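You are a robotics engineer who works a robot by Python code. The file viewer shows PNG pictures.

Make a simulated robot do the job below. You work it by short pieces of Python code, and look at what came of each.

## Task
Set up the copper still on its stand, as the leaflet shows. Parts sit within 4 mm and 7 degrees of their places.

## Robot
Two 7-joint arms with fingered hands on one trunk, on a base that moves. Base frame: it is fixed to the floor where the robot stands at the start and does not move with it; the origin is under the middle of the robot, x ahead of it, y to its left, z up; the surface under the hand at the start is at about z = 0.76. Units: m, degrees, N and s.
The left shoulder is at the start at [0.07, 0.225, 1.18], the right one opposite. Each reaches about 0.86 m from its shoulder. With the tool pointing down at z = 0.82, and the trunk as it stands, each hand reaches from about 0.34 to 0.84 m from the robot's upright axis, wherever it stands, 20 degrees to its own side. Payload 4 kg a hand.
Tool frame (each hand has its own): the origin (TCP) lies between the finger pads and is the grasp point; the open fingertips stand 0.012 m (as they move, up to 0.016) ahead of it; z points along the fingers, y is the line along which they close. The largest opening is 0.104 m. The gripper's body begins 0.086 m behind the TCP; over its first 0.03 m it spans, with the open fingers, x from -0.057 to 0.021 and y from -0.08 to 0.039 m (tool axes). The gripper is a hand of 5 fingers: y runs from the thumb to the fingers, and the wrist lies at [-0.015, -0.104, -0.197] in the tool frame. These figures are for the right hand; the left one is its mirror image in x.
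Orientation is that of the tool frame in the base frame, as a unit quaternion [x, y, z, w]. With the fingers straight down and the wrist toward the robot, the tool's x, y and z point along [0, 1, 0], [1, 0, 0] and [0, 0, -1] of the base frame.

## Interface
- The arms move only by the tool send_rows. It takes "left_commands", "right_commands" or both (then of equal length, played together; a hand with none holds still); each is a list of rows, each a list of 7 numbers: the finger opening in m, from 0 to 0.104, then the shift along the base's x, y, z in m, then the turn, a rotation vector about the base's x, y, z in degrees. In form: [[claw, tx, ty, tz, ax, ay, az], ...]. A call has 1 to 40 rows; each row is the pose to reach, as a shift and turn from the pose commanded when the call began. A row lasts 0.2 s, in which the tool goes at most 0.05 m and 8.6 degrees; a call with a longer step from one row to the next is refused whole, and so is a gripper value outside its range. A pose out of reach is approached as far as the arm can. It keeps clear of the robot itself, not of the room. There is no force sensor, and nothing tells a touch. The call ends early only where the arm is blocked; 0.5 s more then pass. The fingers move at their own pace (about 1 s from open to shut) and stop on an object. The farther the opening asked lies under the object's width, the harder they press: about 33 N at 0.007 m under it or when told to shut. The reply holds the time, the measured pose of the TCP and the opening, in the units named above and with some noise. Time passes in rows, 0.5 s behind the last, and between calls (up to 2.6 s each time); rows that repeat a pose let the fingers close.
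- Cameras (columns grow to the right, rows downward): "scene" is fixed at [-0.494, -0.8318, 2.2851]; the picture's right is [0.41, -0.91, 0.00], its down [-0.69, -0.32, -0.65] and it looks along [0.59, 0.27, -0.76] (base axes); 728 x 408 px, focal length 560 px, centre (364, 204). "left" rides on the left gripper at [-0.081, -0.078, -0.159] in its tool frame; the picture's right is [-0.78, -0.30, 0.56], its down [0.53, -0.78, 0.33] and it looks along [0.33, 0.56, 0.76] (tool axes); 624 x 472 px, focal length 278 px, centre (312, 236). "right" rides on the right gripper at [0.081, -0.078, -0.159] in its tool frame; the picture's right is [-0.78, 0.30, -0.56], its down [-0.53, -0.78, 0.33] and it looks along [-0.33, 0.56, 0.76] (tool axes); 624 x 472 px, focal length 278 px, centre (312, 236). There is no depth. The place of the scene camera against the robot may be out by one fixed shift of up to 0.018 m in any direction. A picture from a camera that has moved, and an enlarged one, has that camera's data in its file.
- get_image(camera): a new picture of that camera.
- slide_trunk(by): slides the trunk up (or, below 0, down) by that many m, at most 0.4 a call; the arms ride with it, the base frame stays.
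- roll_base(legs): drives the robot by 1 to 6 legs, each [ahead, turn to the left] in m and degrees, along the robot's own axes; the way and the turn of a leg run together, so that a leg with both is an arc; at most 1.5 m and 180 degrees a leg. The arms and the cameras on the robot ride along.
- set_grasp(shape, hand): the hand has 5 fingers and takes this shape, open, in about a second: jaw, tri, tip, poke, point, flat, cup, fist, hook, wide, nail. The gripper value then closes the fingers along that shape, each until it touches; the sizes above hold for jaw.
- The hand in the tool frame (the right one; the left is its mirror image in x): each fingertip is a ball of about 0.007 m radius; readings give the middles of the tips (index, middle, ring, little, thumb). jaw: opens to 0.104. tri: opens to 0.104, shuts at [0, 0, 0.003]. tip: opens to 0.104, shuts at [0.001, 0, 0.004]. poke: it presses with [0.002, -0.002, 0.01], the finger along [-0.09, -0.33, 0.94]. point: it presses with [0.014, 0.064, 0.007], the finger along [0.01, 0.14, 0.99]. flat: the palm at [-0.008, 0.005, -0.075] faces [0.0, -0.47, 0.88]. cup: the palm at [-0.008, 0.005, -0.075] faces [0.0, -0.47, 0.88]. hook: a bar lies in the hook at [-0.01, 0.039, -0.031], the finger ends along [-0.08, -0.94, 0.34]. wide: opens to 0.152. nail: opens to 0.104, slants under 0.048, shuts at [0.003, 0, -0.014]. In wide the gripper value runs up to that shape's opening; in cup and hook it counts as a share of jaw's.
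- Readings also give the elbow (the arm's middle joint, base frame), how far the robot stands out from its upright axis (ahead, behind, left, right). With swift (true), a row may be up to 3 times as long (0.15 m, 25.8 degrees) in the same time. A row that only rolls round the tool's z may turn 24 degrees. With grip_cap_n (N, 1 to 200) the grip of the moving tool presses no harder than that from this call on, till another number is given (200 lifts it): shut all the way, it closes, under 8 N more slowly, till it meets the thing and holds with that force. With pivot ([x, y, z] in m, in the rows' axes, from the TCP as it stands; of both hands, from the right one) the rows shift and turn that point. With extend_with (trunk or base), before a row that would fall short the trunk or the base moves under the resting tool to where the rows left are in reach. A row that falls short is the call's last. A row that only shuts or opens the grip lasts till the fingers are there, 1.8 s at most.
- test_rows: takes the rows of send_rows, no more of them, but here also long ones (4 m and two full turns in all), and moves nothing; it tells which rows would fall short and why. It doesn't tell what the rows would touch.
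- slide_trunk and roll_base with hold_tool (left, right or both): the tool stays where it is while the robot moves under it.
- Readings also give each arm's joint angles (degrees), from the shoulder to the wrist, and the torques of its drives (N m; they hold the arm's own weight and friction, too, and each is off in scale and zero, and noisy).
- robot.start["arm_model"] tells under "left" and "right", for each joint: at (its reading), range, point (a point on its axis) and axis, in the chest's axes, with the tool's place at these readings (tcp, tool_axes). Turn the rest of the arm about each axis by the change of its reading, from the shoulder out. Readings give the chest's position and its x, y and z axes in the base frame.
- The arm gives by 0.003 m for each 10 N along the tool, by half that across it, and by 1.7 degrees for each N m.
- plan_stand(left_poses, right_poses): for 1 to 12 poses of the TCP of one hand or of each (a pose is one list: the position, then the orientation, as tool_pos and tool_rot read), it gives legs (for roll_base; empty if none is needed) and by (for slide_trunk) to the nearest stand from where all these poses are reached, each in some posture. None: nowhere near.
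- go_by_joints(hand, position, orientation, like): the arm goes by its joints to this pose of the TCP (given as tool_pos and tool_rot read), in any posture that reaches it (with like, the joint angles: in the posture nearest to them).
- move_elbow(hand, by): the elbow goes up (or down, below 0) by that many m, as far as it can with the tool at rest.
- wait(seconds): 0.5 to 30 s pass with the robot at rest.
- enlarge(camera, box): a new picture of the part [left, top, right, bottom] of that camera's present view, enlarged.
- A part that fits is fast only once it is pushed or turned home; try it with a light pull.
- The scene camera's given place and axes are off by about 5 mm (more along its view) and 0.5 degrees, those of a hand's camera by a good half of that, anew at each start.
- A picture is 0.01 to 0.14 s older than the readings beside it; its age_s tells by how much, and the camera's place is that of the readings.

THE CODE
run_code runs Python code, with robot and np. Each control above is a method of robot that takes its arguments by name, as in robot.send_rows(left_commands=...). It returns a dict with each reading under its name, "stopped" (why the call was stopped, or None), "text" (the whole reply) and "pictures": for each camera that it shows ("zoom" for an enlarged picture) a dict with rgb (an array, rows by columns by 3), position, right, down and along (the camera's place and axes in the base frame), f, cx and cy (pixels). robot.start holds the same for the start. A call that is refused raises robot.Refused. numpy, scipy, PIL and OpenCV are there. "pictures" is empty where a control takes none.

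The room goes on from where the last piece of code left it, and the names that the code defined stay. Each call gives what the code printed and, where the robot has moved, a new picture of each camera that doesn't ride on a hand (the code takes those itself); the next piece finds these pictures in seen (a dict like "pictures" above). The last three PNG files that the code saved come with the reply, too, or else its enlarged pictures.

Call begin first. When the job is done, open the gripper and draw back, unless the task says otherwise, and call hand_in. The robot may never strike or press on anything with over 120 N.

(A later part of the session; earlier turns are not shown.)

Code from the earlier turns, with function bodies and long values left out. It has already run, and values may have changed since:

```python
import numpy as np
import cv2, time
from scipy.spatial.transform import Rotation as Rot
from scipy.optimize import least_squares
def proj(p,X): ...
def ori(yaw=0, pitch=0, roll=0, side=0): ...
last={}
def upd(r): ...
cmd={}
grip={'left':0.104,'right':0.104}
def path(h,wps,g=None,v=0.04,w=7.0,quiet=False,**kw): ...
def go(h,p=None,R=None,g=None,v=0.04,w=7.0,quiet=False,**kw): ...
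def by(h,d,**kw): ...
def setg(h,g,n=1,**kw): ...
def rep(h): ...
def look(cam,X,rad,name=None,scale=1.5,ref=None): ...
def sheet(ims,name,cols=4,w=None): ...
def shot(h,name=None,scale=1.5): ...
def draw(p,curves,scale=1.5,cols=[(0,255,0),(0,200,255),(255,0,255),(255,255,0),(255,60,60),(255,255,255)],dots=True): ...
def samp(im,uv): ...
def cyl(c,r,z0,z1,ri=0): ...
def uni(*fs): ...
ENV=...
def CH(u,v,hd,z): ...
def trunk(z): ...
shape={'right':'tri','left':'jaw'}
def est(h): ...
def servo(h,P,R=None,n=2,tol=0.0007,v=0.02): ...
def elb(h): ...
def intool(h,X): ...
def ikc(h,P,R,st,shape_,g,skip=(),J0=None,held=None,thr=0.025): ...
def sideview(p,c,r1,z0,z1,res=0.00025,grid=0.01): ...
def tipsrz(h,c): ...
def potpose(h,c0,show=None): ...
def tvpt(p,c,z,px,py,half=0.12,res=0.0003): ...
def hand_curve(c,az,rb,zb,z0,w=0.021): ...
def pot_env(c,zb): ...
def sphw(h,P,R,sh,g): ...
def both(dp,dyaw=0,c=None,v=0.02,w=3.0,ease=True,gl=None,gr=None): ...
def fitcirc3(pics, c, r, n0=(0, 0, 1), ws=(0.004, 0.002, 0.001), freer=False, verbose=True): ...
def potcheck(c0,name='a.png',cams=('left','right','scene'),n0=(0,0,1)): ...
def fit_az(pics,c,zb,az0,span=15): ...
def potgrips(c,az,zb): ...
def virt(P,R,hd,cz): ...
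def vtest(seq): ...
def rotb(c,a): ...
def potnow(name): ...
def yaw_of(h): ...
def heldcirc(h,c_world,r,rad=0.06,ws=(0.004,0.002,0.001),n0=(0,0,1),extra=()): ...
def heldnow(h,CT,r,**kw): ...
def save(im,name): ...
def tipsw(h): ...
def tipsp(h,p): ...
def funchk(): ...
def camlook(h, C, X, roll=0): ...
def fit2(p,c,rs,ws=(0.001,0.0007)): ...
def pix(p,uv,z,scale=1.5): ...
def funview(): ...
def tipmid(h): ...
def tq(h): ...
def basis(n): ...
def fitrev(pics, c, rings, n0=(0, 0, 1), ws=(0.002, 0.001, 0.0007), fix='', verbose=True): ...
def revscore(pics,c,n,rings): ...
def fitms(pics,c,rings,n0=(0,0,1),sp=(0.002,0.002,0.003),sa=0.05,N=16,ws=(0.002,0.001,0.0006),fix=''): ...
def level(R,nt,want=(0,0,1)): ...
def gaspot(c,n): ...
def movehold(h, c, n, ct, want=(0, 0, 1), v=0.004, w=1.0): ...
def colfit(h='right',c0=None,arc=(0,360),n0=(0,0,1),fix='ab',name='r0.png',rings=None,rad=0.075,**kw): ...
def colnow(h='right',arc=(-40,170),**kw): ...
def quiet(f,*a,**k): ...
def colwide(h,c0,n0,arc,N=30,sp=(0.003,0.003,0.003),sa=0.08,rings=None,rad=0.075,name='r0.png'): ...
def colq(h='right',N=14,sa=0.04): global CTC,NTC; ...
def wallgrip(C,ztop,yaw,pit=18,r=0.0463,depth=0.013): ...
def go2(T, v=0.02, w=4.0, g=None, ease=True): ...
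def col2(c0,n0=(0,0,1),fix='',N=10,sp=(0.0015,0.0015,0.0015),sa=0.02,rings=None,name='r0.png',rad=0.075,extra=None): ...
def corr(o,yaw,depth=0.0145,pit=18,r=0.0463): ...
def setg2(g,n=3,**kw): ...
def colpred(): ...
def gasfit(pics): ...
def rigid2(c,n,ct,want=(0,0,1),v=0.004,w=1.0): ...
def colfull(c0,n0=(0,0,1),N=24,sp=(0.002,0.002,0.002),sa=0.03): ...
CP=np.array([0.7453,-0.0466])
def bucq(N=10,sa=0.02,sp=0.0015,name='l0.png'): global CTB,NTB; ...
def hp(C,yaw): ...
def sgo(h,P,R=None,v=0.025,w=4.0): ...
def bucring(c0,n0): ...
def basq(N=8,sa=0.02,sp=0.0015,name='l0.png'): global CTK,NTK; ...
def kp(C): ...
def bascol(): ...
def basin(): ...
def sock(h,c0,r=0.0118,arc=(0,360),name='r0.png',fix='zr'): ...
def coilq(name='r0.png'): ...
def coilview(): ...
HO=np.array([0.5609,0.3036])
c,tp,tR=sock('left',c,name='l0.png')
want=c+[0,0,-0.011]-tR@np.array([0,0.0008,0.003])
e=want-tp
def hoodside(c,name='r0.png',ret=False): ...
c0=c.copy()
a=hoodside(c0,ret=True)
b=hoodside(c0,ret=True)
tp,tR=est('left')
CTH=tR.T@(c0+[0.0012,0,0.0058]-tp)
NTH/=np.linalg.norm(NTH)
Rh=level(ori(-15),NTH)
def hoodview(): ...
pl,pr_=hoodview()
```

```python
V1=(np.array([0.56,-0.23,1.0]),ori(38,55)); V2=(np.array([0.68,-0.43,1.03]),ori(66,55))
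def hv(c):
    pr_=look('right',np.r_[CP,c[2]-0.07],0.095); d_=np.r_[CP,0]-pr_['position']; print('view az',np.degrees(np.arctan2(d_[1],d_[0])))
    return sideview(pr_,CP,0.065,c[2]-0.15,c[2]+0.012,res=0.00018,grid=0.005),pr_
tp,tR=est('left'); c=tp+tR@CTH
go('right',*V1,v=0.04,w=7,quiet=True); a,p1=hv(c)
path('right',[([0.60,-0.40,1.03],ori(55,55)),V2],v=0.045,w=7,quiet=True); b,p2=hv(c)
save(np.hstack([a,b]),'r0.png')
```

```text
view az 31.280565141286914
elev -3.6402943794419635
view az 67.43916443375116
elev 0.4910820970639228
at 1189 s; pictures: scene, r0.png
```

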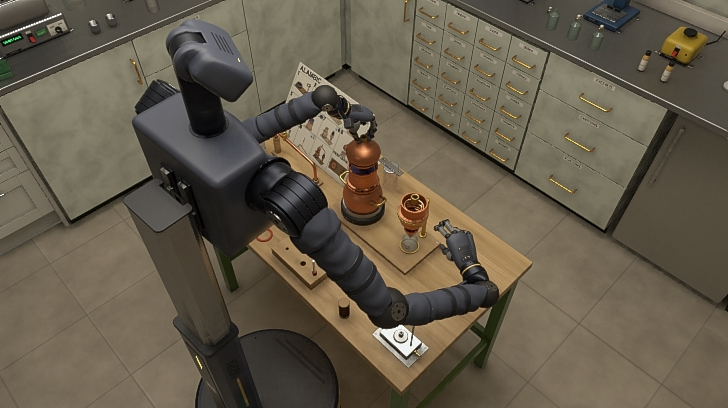

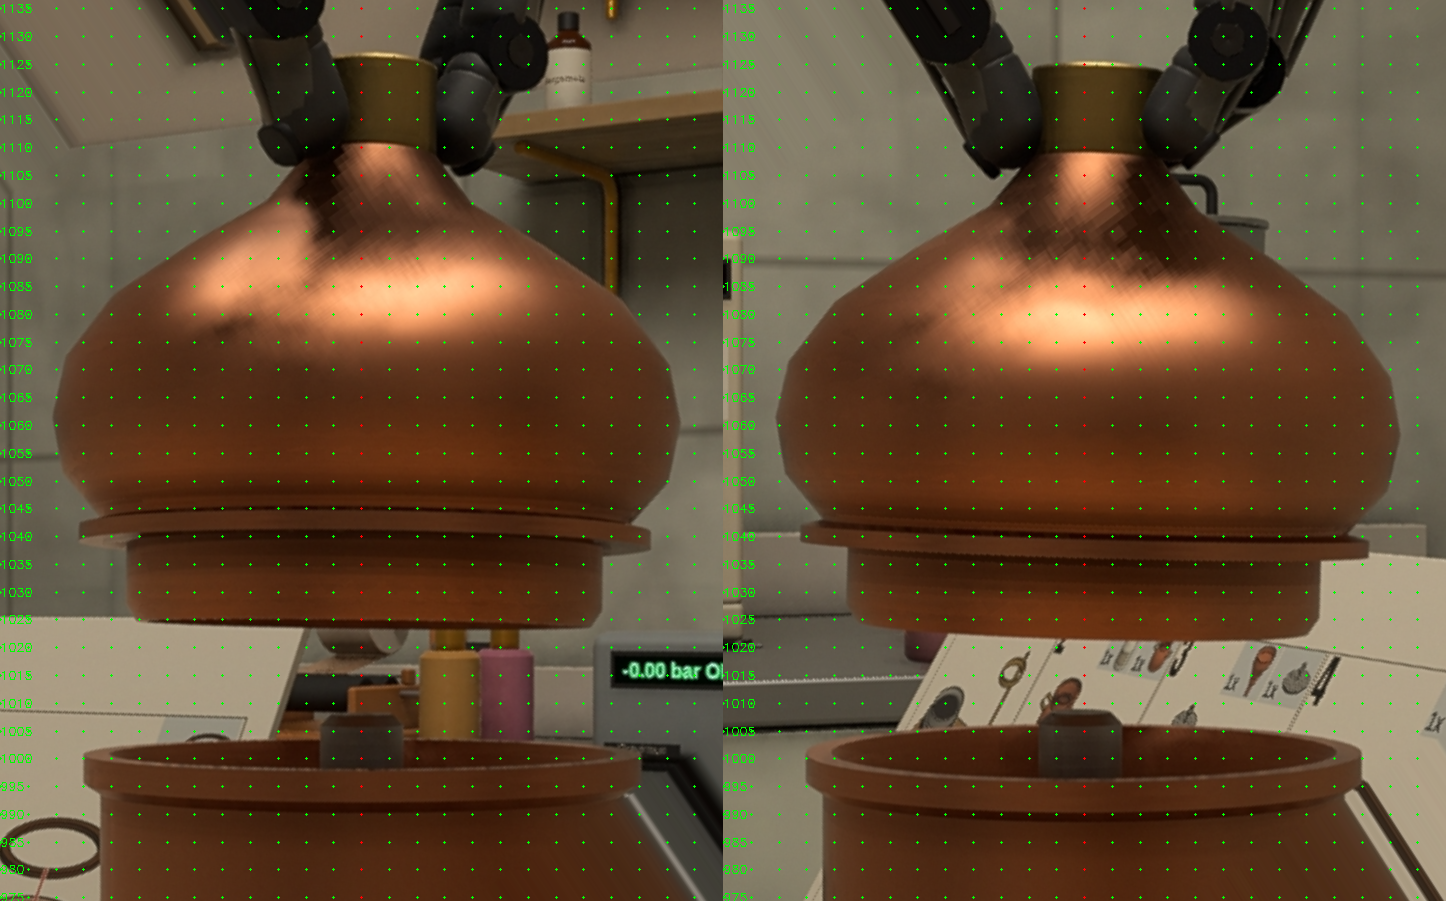

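```python
cs=np.r_[CP,1.03]
movehold('left',cs,np.array([0.031,-0.002,1.]),cs+[0,0,-0.010],v=0.003,w=0.5)
a,p1=hv(c-[0,0,0.02])
by('left',[0,0,-0.0235],v=0.003,quiet=True); upd(robot.wait(seconds=0.5))
b,p2=hv(c-[0,0,0.02]); save(np.hstack([a,b]),'r0.png'); print(tq('left'))
```

```text
view az 67.43688123930231
elev 2.5807835532875334
view az 67.42012850258081
elev 2.5002357469766965
[15.28 -0.85  3.89  7.04 -0.38  1.02 -0.02]
at 1193 s; pictures: scene, r0.png
```

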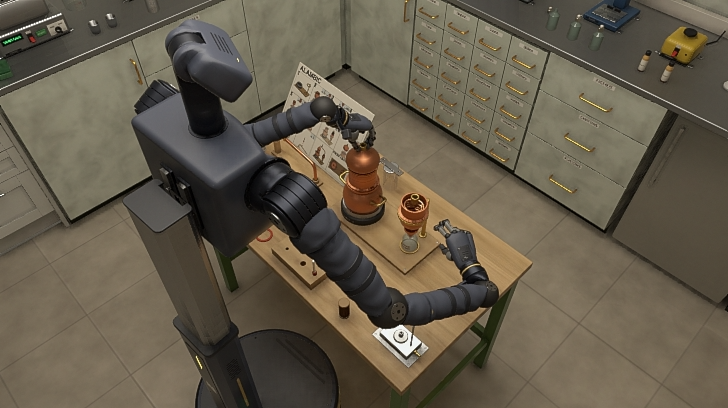

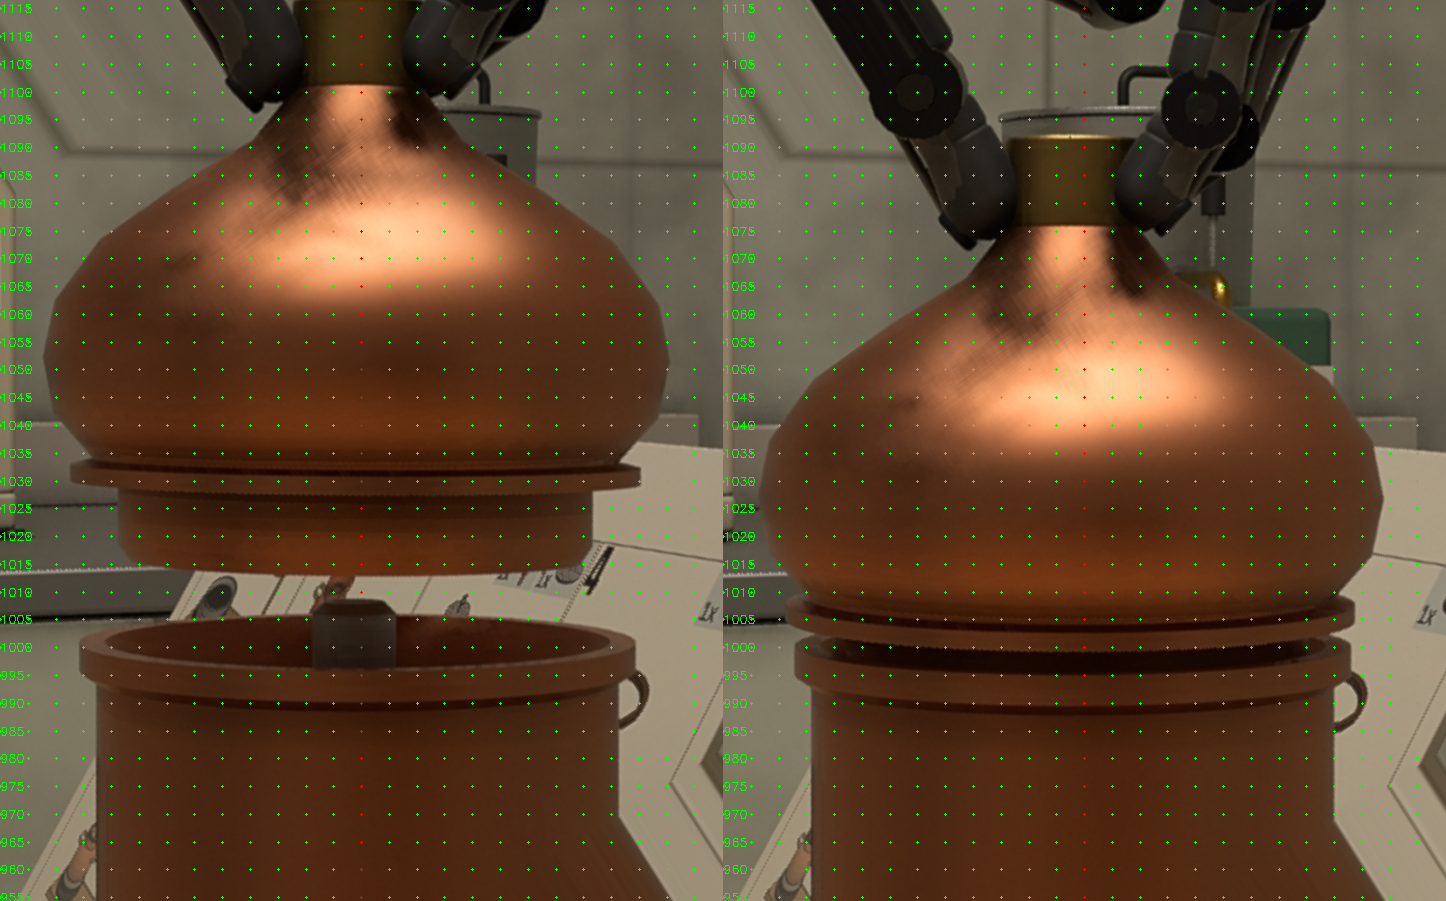

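```python
by('left',[0.0003,0,-0.0055],v=0.0015,quiet=True); upd(robot.wait(seconds=0.5)); print(tq('left'))
a,p1=hv(c-[0,0,0.02])
setg('left',0.024,n=2,quiet=True); setg('left',0.032,n=2,quiet=True); setg('left',0.042,n=2,quiet=True)
by('left',[0,0,0.03],v=0.008,quiet=True); by('left',[0.0,0.02,0.04],v=0.02,quiet=True)
b,p2=hv(c-[0,0,0.02]); save(np.hstack([a,b]),'r0.png')
SK1,tp,tR=sock('left',np.r_[CP,1.087],name='l0.png')
ENV['hood']=uni(cyl(CP,0.056,1.0,1.045),cyl(CP,0.035,1.0,1.06),cyl(CP,0.014,1.0,1.088))
```

```text
[13.68 -0.95  3.88  5.93 -0.28  0.88  0.08]
view az 67.41239958866365
elev 2.4992693380619926
view az 67.40499655750634
elev 2.5040087788166923
circle [ 0.7438 -0.0466  1.087 ] r 0.0118 med|e| 0.19 inl 1.00
 in tool [-17.8   2.7  64.2] tips r,dz [(22.5, 61.9), (32.8, 62.4), (40.2, 58.7)]
at 1200 s; pictures: scene, r0.png, l0.png
```

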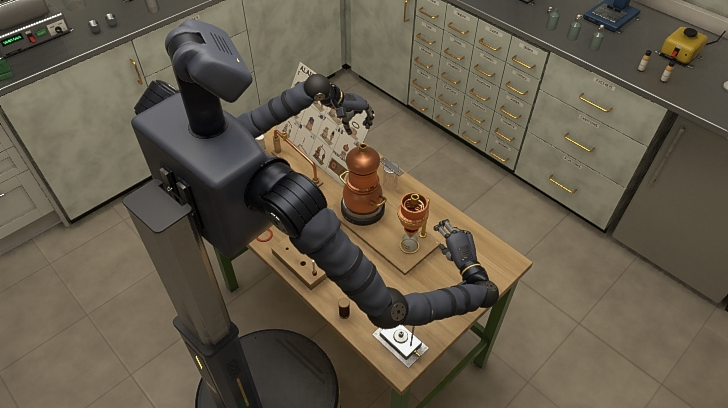

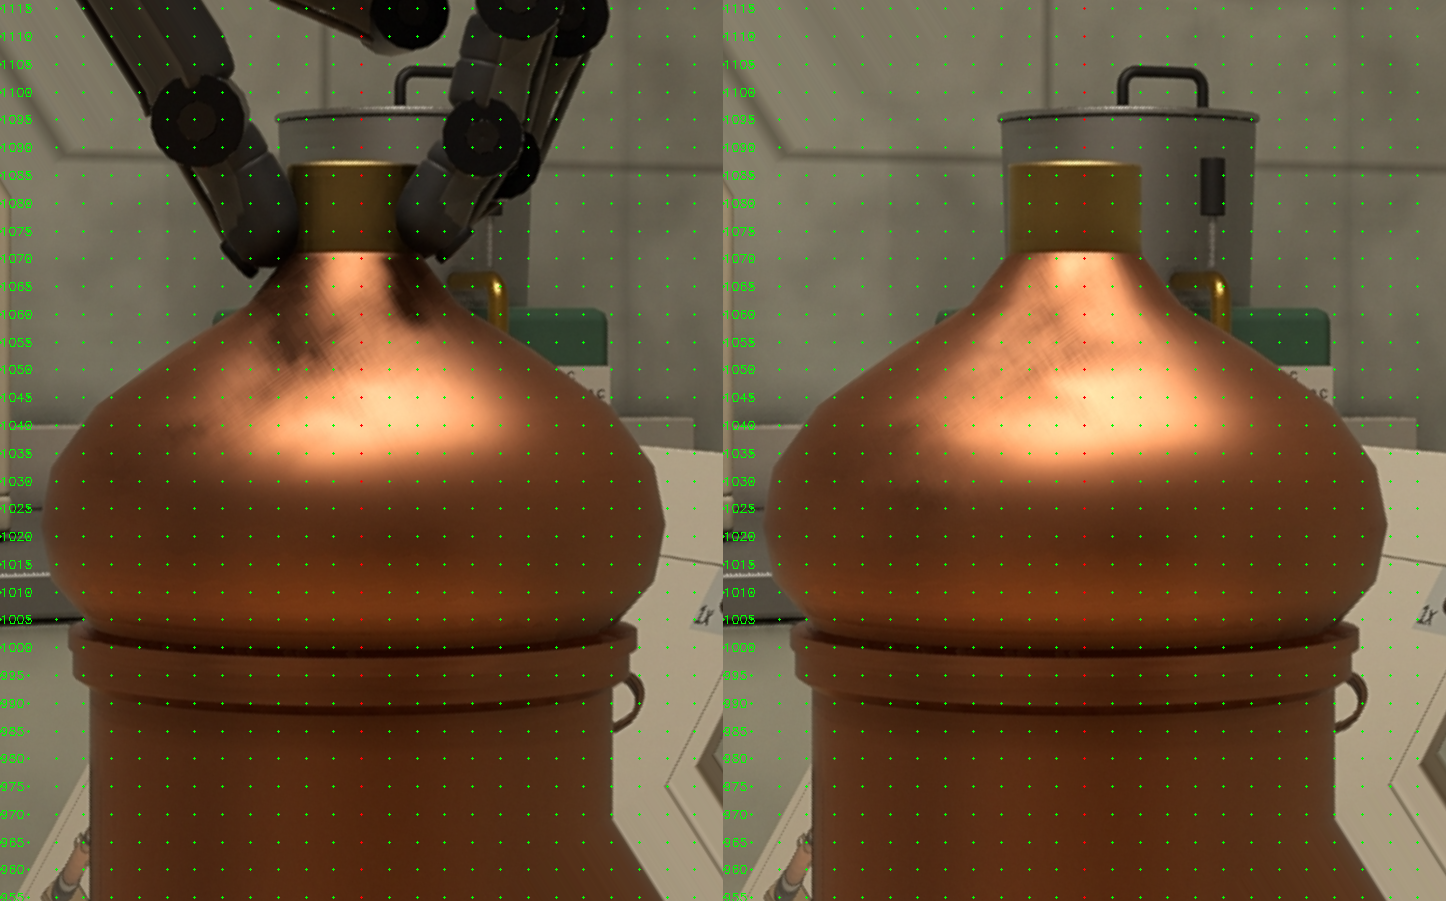

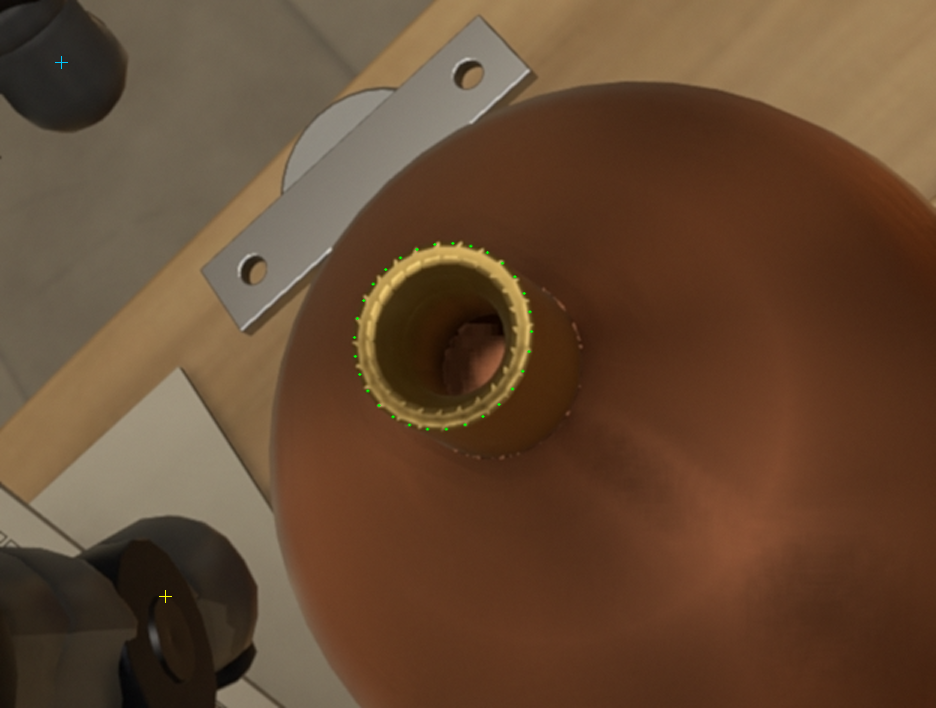

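```python
del ENV['hood']; ENV['hood']=uni(cyl(CP,0.056,1.0,1.045),cyl(CP,0.035,1.0,1.06),cyl(CP,0.014,1.0,1.088))
path('left',[([0.68,0.08,1.17],ori(-5,10)),([0.60,0.34,1.05],ori(10,35)),([0.60,0.38,0.93],ori(15,50))],v=0.035,w=6)
PC=np.array([0.7176,0.286,0.85])
p1=look('left',PC,0.14)
def planeview(p,u,v0,v1,z0,z1,res=0.00025,grid=0.01):
    vs=np.arange(v1,v0,-res); zs=np.arange(z1,z0,-res)
    P=np.stack([np.full((len(zs),len(vs)),u),np.tile(vs,(len(zs),1)),np.tile(zs[:,None],(1,len(vs)))],2)
    uv=proj(p,P); im=samp(np.asarray(p['rgb']).astype(np.uint8),uv).copy(); H,W=np.asarray(p['rgb']).shape[:2]
    im[(uv[...,0]<0)|(uv[...,0]>W)|(uv[...,1]<0)|(uv[...,1]>H)]=0
    for z in np.arange(np.ceil(z0/grid)*grid,z1,grid):
        y=int(round((z1-z)/res)); cv2.putText(im,'%d'%round(z*1000),(0,y+4),0,0.4,(0,255,0))
        for v in np.arange(np.ceil(v0/grid)*grid,v1,grid): cv2.circle(im,(int(round((v1-v)/res)),y),1,(0,255,0),-1)
    for v in np.arange(np.ceil(v0/0.02)*0.02,v1,0.02): cv2.putText(im,'%d'%round(v*1000),(int(round((v1-v)/res))-12,12),0,0.4,(0,255,255))
    return im
save(planeview(p1,0.7176,0.14,0.44,0.76,0.94,res=0.00022),'l0.png'); pl=shot('left','l1.png')
```

```text
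left pos [0.6035 0.378  0.9296] err mm [ 3.5 -2.  -0.4] rot err [ 0.2  0.1 -0.1] gap 0.0397 J [-17.1, 19.4, 14.8, 71.9, 1.8, 27.3, 20.8] elb [0.1505 0.215  1.138 ]
at 1204 s; pictures: scene, l0.png, l1.png
```

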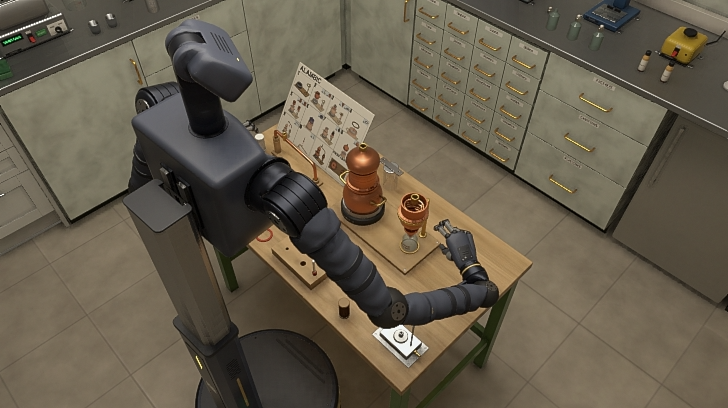

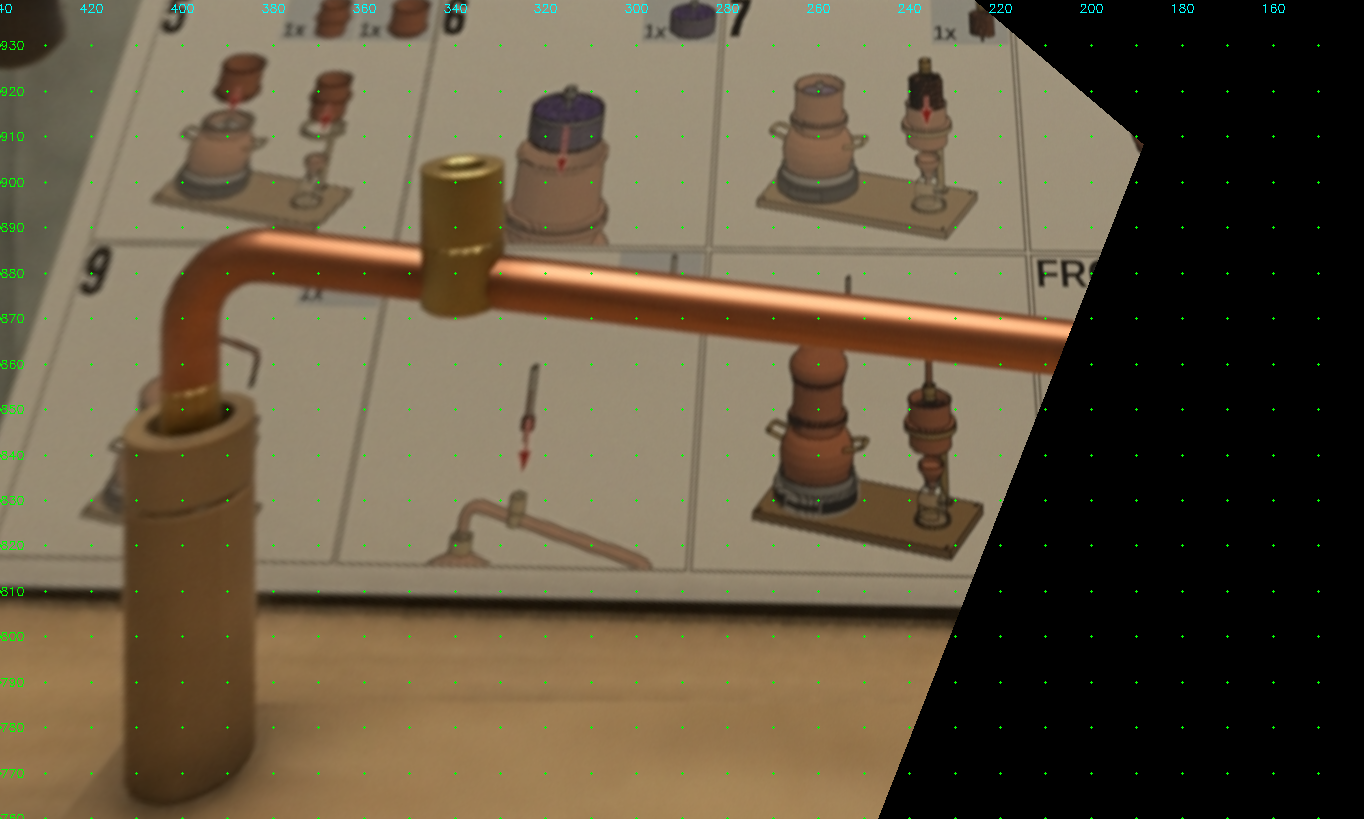

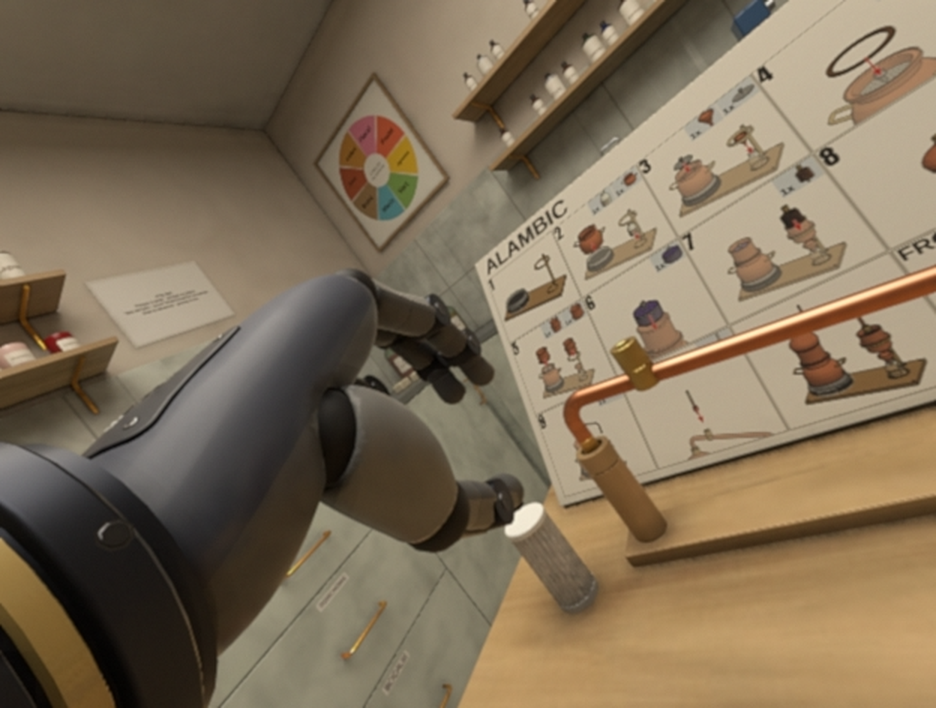

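```python
Rp=ori(0,0,0,7.0); print(Rp)
PG=np.array([0.7176,0.278,0.8712])
st=(0.177,-0.124,3.6,1.44)
ikc('left',PG,Rp,(0.177,-0.124,3.6,1.35),'tri',0.03,skip=('pipe',),J0=[20,30,-20,90,20,-60,0],thr=0.04)
ikc('left',np.array([0.746,-0.167,1.14]),Rp,st,'tri',0.03,J0=[35,10,-40,90,10,-80,20],thr=0.04)
path('left',[([0.60,0.34,1.02],ori(5,25)),([0.68,0.28,1.02],Rp)],v=0.03,w=5)
setg('left',0.028,n=2,quiet=True)
path('right',[([0.60,-0.40,1.05],ori(55,55)),([0.56,-0.22,1.05],ori(60,55))],v=0.04,quiet=True)
trunk(1.36)
go('right',[0.60,0.02,0.93],ori(50,52),v=0.035)
go('left',PG+[0,0,0.05],Rp,v=0.02,quiet=True); servo('left',PG+[0,0,0.05],Rp)
pl=shot('left','l0.png'); pr_=look('right',PC,0.14)
save(planeview(pr_,0.7176,0.14,0.44,0.76,0.96,res=0.00022),'r0.png')
```

```text
[[ 0.      1.      0.    ]
 [ 0.9925  0.      0.1219]
 [ 0.1219  0.     -0.9925]]
  J [ 13.  32. -13.  85.  24. -55.   5.] e 0.0 0.0 elb [0.303  0.2806 1.0787] clear: free
  J [ 42. -11. -47.  83.  -7. -96.  40.] e 0.0 0.0 elb [0.4614 0.0422 1.2098] clear: free
left pos [0.6795 0.281  1.0207] err mm [-0.5  1.   0.7] rot err [ 0.  -0.1 -0.3] gap 0.0397 J [11.7, 51.2, -24.2, 100.2, 30.8, -56.6, 23.2] elb [0.2795 0.3603 1.2353]
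trunk [ 0.1764 -0.1238  1.3614] None
right pos [0.6025 0.0199 0.9309] err mm [ 2.5 -0.1  0.9] rot err [0.2 0.4 0.4] gap 0.0399 J [-9.5, -1.0, -30.2, 89.5, 107.4, -17.8, -114.0] elb [ 0.2229 -0.3322  1.0334]
servo err mm [-0.4 -1.2 -0.5] rot [-0.1 -0.  -0.2]
at 1217 s; pictures: scene, l0.png, r0.png
```

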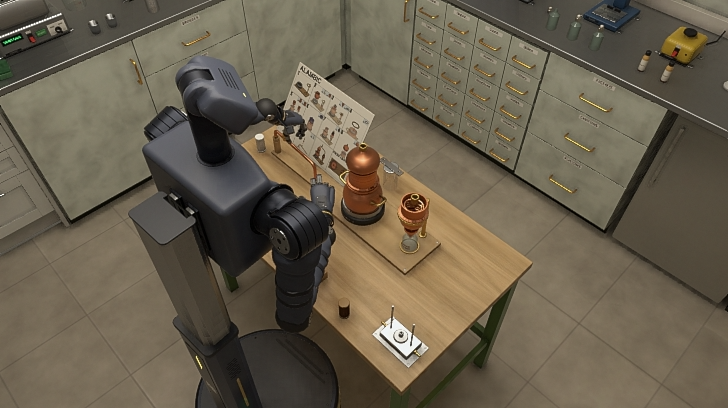

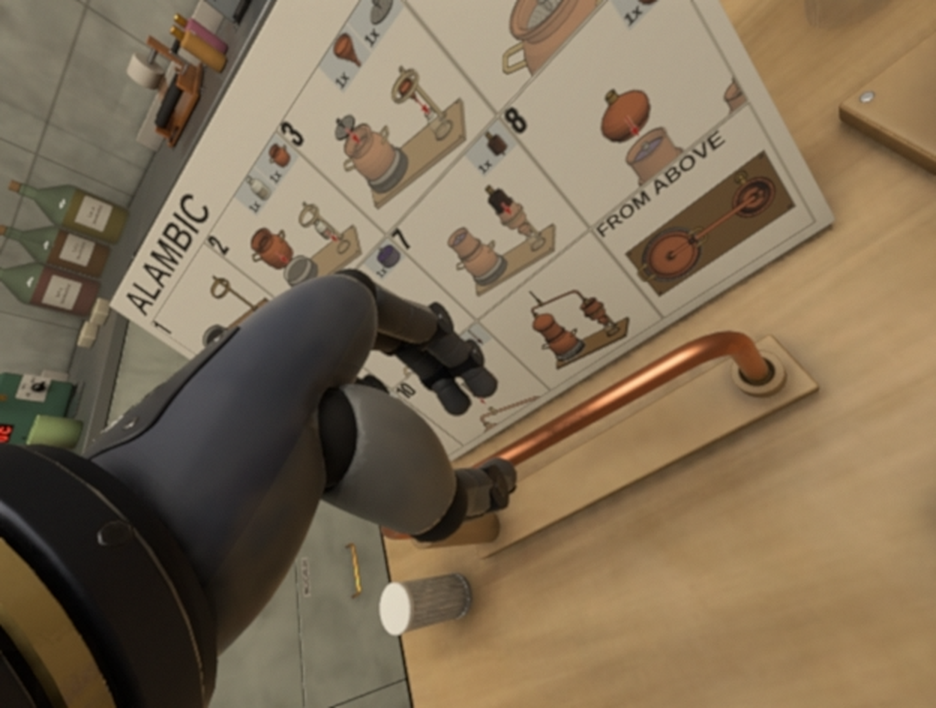

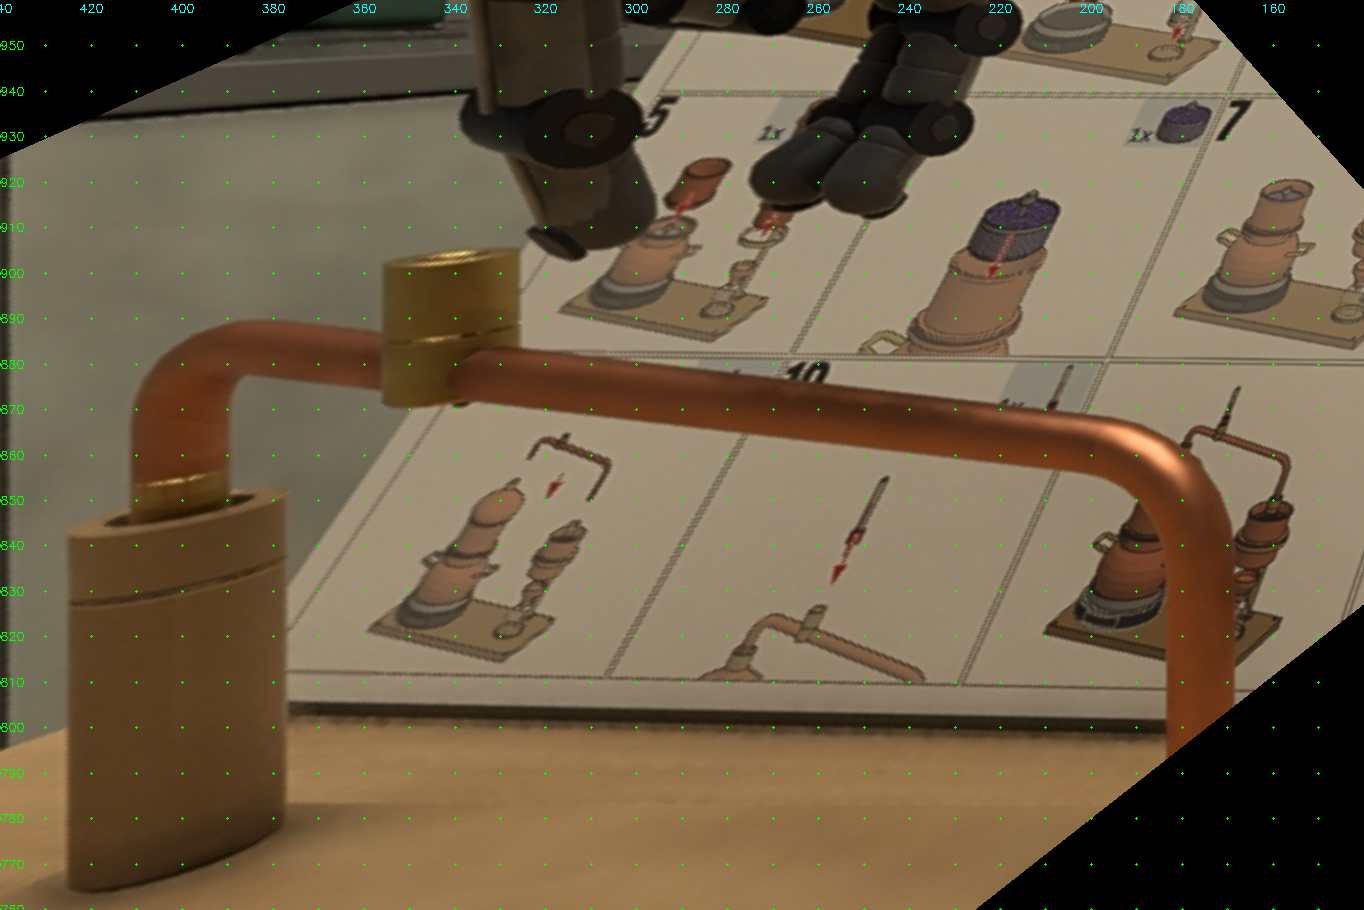

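```python
PO0=np.array([0.7176,0.278,0.8712])   # pipe frame origin when in the holder
def seg(a,b,r,n): 
    a=np.array([0.7176,a[0],a[1]])-PO0; b=np.array([0.7176,b[0],b[1]])-PO0; t=np.linspace(0,1,n)[:,None]
    return np.c_[a+(b-a)*t,np.tile((b-a)/np.linalg.norm(b-a),(n,1)),np.full(n,r)]
zt=lambda v:0.8712+(v-0.278)*np.tan(np.radians(7.0))
PS={'L':seg((0.3986,0.856),(0.3986,0.866),0.006,8),'Lf':seg((0.3986,0.838),(0.3986,0.852),0.006,10),'T1':seg((0.378,zt(0.378)),(0.352,zt(0.352)),0.006,10),'P':seg((0.3385,0.888),(0.3385,0.901),0.009,10),
    'T2':seg((0.325,zt(0.325)),(0.30,zt(0.30)),0.006,10),'Tm':seg((0.30,zt(0.30)),(0.255,zt(0.255)),0.006,14),'T3':seg((0.255,zt(0.255)),(0.195,zt(0.195)),0.006,24),'R':seg((0.1738,0.842),(0.1738,0.795),0.006,24),'Rf':seg((0.1738,0.790),(0.1738,0.776),0.006,10)}
def pipe_edges(p,c,Q,M):
    P=c+M[:,:3]@Q.T; D=M[:,3:6]@Q.T; V=P-p['position']; N=np.cross(D,V); N/=np.linalg.norm(N,axis=1)[:,None]
    return np.vstack([P+N*M[:,6:7],P-N*M[:,6:7]]),np.vstack([N,-N])
def fitpipe(pics,parts,c,Q,ws=(0.003,0.0015,0.0008),fix='',verbose=True):
    c=np.array(c,float); Ms=[np.vstack([PS[k] for k in pk]) for pk in parts]
    ims=[cv2.GaussianBlur(np.asarray(p['rgb']).astype(np.float32),(0,0),0.8) for p in pics]
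    x=np.zeros(6); free=[i for i,k in enumerate('xyzabc') if k not in fix]
    TT=lambda x:(c+x[:3],Rot.from_rotvec(x[3:]).as_matrix()@Q)
    for w in ws:
        obs=[]
        for p,im,M in zip(pics,ims,Ms):
            E,N=pipe_edges(p,*TT(x),M); ss=np.linspace(-1,1,41); U=proj(p,E[:,None,:]+N[:,None,:]*(ss*w)[None,:,None]); I=samp(im,U); H,W=im.shape[:2]
            g=np.linalg.norm(np.gradient(I,axis=1),axis=2)*np.exp(-ss**2*0.7); j=g.argmax(1)
            ok=(j>0)&(j<40)&(U[:,20,0]>3)&(U[:,20,0]<W-3)&(U[:,20,1]>3)&(U[:,20,1]<H-3)
            nr=U[:,30]-U[:,10]; sc=np.linalg.norm(nr,axis=1)/w; nr/=np.linalg.norm(nr,axis=1)[:,None]
            obs.append((p,M,ok,U[np.arange(len(j)),j],nr,sc))
        def f(y):
            xx=x.copy(); xx[free]=y
            return np.concatenate([(((proj(p,pipe_edges(p,*TT(xx),M)[0])-U)*nr).sum(1)/sc*1000)[ok] for p,M,ok,U,nr,sc in obs]+[(y*np.array([30,30,30,1,1,1])[free])])
        s=least_squares(f,x[free],loss='cauchy',f_scale=max(0.2,w*150),x_scale=np.array([.001]*3+[.01]*3)[free]); x[free]=s.x
    e=f(s.x); cc,QQ=TT(x)
    if verbose: print('pipe',cc,'rot',np.round(np.degrees(Rot.from_matrix(QQ).as_rotvec()),1),'med %.2f inl %.2f'%(np.median(abs(e)),np.mean(abs(e)<0.5)))
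    return cc,QQ,[pipe_edges(p,cc,QQ,M)[0] for p,M in zip(pics,Ms)]
pl=look('left',[0.7176,0.225,0.84],0.07)
cP,QP,E=fitpipe([pl,pr_,p1],[['Tm','T3','R'],['L','T1','P','T2','Tm','T3','R'],['L','T1','P','T2','Tm','T3']],PO0,np.eye(3))
cl,Ql,El=fitpipe([pl],[['Tm','T3','R']],cP,QP,fix='zac')
sheet([draw(pl,[E[0]],1.2),draw(pr_,[E[1]],1.2)],'r0.png',2)
```

```text
pipe [0.7174 0.2779 0.8717] rot [-0.4  2.9  0.1] med 0.16 inl 0.87
pipe [0.7174 0.2777 0.8717] rot [-0.4  2.   0.1] med 0.10 inl 1.00
at 1217 s; pictures: r0.png
```

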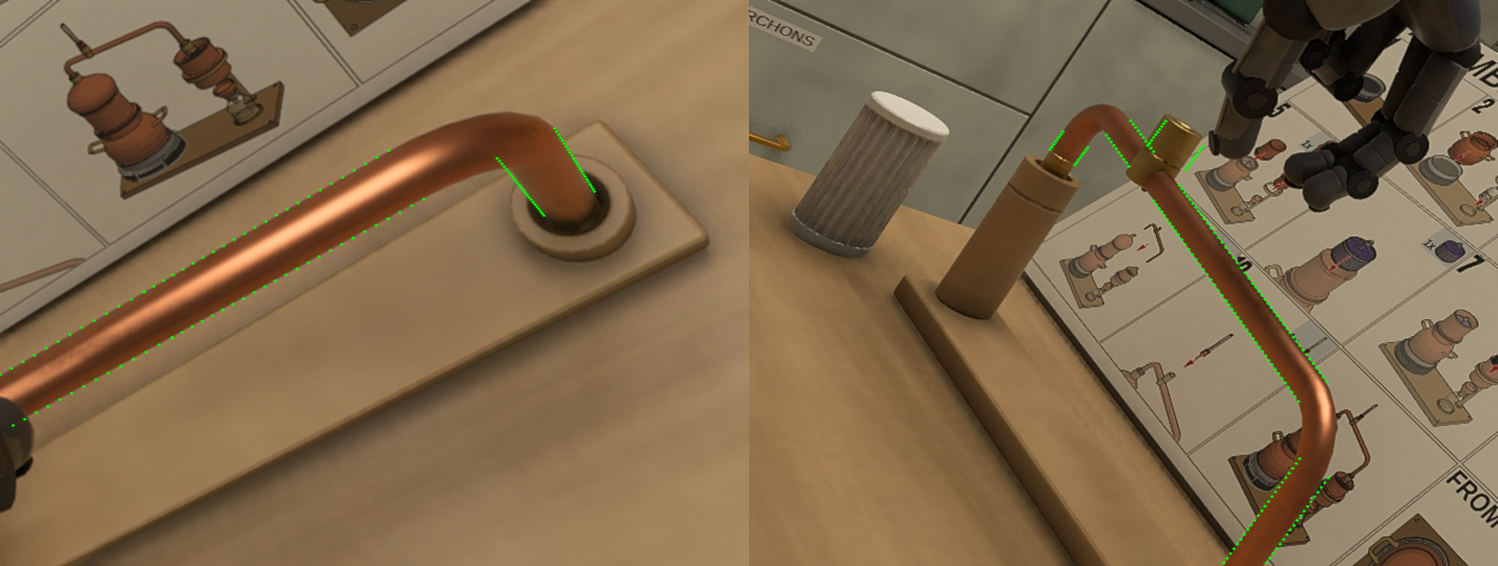

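```python
T,tp,tR=tipsp('left',pl)
want=np.array([cl[0],0.278,0.8705])-tR@np.array([0,0.0005,0.003])
by('left',want-tp,v=0.008,quiet=True); upd(robot.wait(seconds=0.5))
pl=look('left',[0.7176,0.24,0.86],0.06); T,tp,tR=tipsp('left',pl); print(T[[0,1,4]])
cl,Ql,El=fitpipe([pl],[['T3','R']],PO0,np.eye(3),fix='zabc')
save(draw(pl,[El[0],T[0],T[1],T[4]]),'l0.png')
pr_=look('right',PG,0.045,'r0.png')
```

```text
[[0.7376 0.273  0.8681]
 [0.7375 0.2887 0.8709]
 [0.6939 0.2807 0.8696]]
pipe [0.7186 0.2784 0.8712] rot [0. 0. 0.] med 0.04 inl 0.96
at 1219 s; pictures: scene, l0.png, r0.png
```

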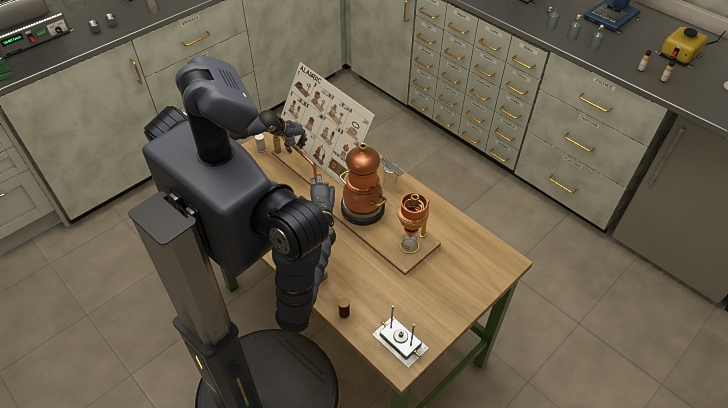

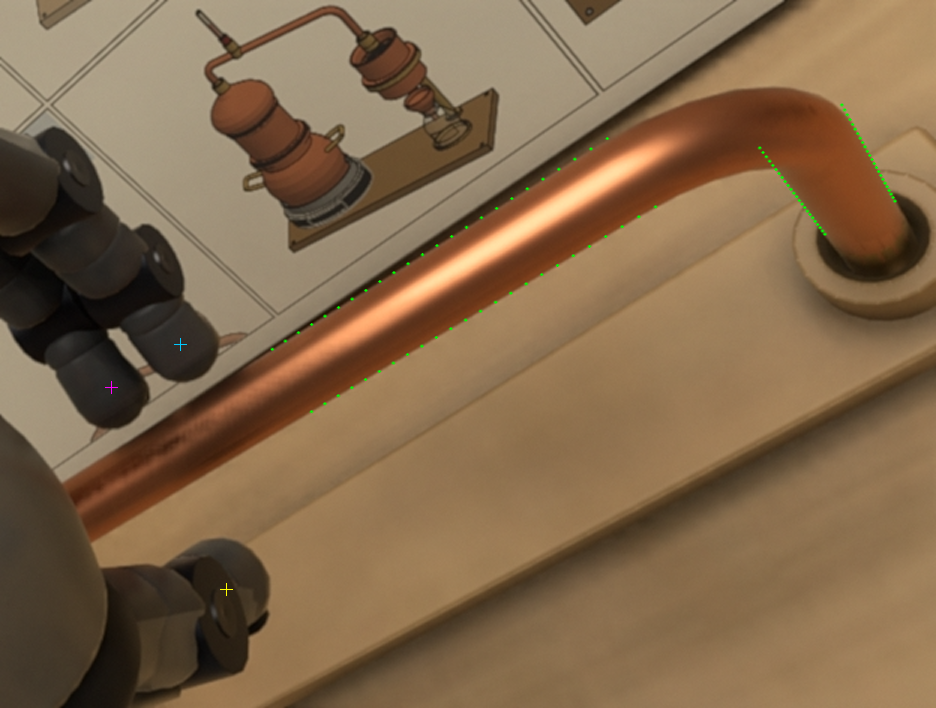

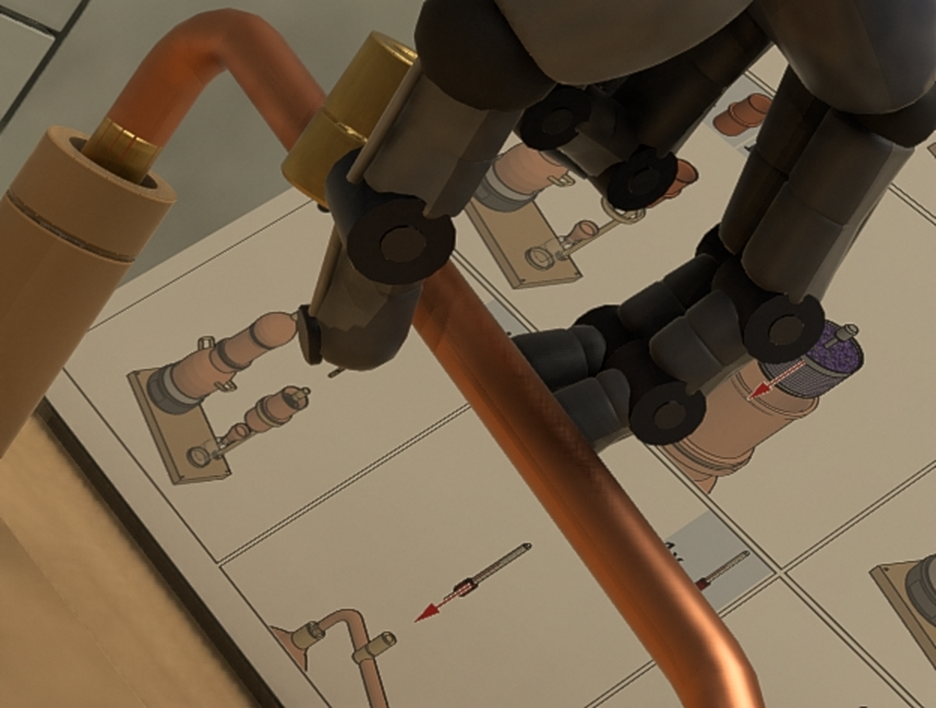

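```python
by('left',[0.0016,-0.0005,0.0004],v=0.001,quiet=True)
for g in (0.018,0.011,0.003):
    setg('left',g,n=3,grip_cap_n=10,quiet=True); print(g,last['left_finger_gap'])
upd(robot.wait(seconds=0.5))
def pipeq(c0,Q0,name='l0.png',fix=''):
    p=look('left',c0+Q0@np.array([0,-0.045,-0.02]),0.07); T,tp,tR=tipsp('left',p)
    c,Q,E=fitpipe([p],[['T3','R']],c0,Q0,fix=fix)
    print('  in tool',np.round(tR.T@(c-tp)*1000,1),'gap',last['left_finger_gap'],'t',last['clock']); save(draw(p,[E[0],T[0],T[1],T[4]]),name); return c,Q,tp,tR
cP,QP,tp,tR=pipeq(PO0,np.eye(3),fix='za'); CTP,QTP=tR.T@(cP-tp),tR.T@QP
by('left',[0,0,0.006],v=0.002,quiet=True)
pr_=look('right',PC,0.14); a=planeview(pr_,0.7176,0.14,0.44,0.78,0.93,res=0.00025)
upd(robot.wait(seconds=12))
tp,tR=est('left'); cP,QP,tp,tR=pipeq(tp+tR@CTP,tR@QTP,fix='za'); print(last['left_fingertips'])
pr_=look('right',PC,0.14); b=planeview(pr_,0.7176,0.14,0.44,0.78,0.93,res=0.00025)
save(np.vstack([a,b]),'r0.png')
```

```text
0.018 0.0177
0.011 0.0101
0.003 0.0095
pipe [0.7181 0.2764 0.8712] rot [ 0.  -1.  -0.8] med 0.06 inl 0.94
  in tool [-2.   0.1  2.7] gap 0.0095 t 1225.2
pipe [0.7177 0.2761 0.8762] rot [ 0.  -1.9 -0.5] med 0.05 inl 0.96
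  in tool [-2.1  0.3  2.7] gap 0.009 t 1238.2
[[-0.0092, 0.0097, 0.0039], [0.0081, 0.0101, 0.0033], [0.0248, -0.0039, -0.0651], [0.0374, -0.0063, -0.0697], [-0.0014, -0.012, 0.002]]
at 1238 s; pictures: scene, l0.png, r0.png
```

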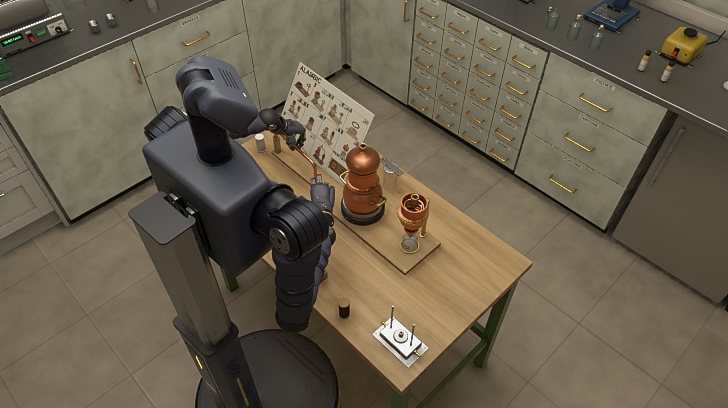

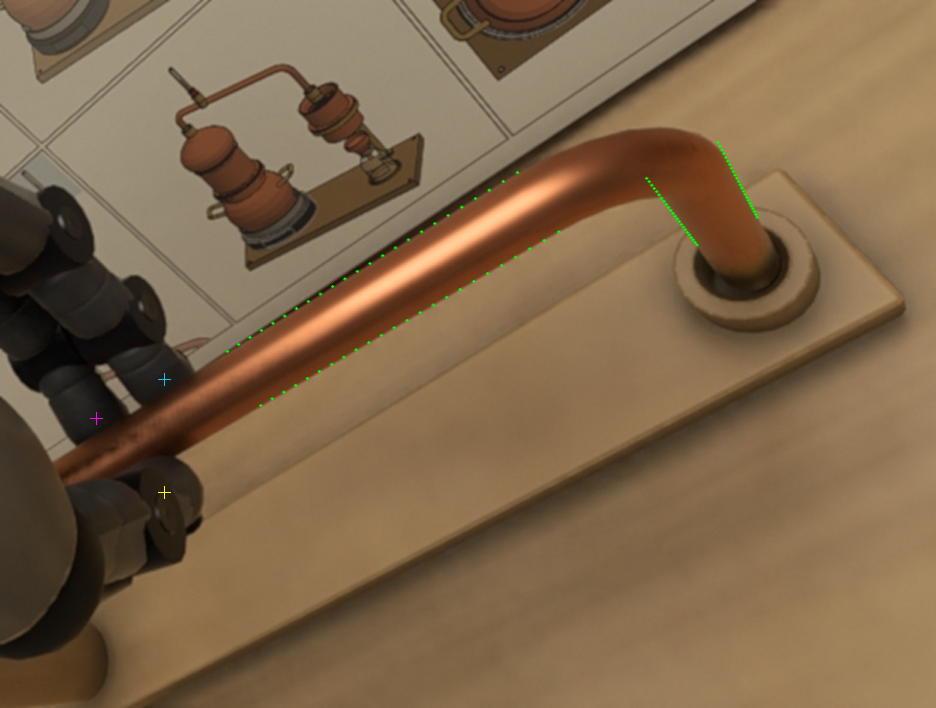

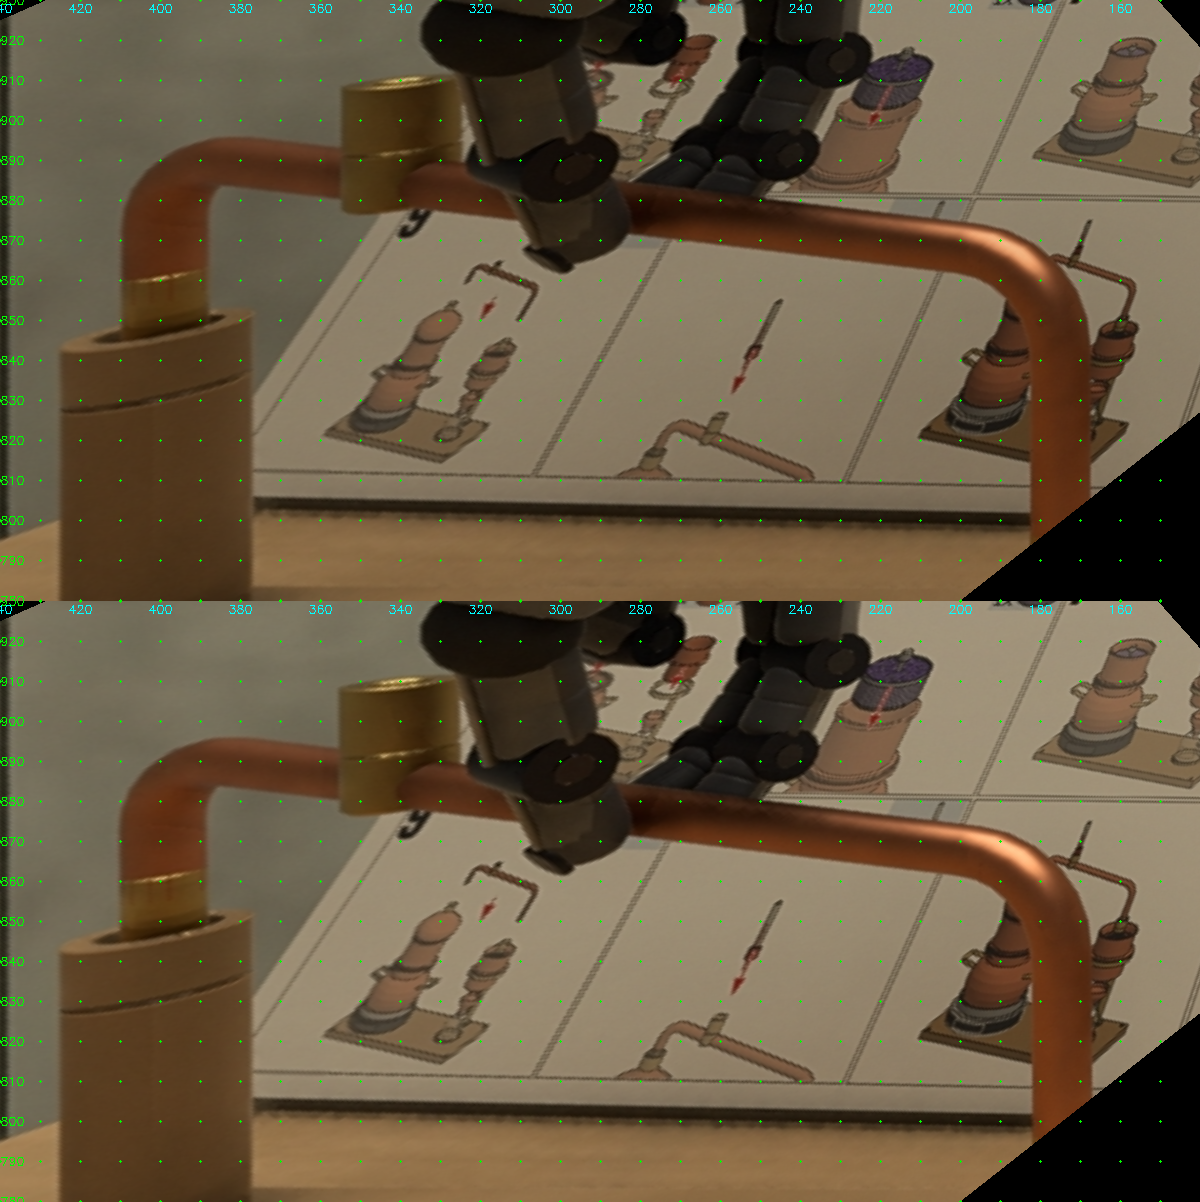

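```python
by('left',[0,0,0.016],v=0.002,quiet=True); by('left',[0,0,0.025],v=0.005,quiet=True); upd(robot.wait(seconds=0.5))
tp,tR=est('left'); cP,QP,tp,tR=pipeq(tp+tR@CTP,tR@QTP,fix='za')
pr_=look('right',PC+[0,0,0.03],0.15); save(planeview(pr_,0.7176,0.14,0.44,0.78,0.97,res=0.00022),'r0.png')
```

```text
pipe [0.7191 0.2766 0.9172] rot [-0.   5.   0.9] med 0.10 inl 0.98
  in tool [-2.5  0.4  2.6] gap 0.0099 t 1241.9
at 1242 s; pictures: scene, l0.png, r0.png
```

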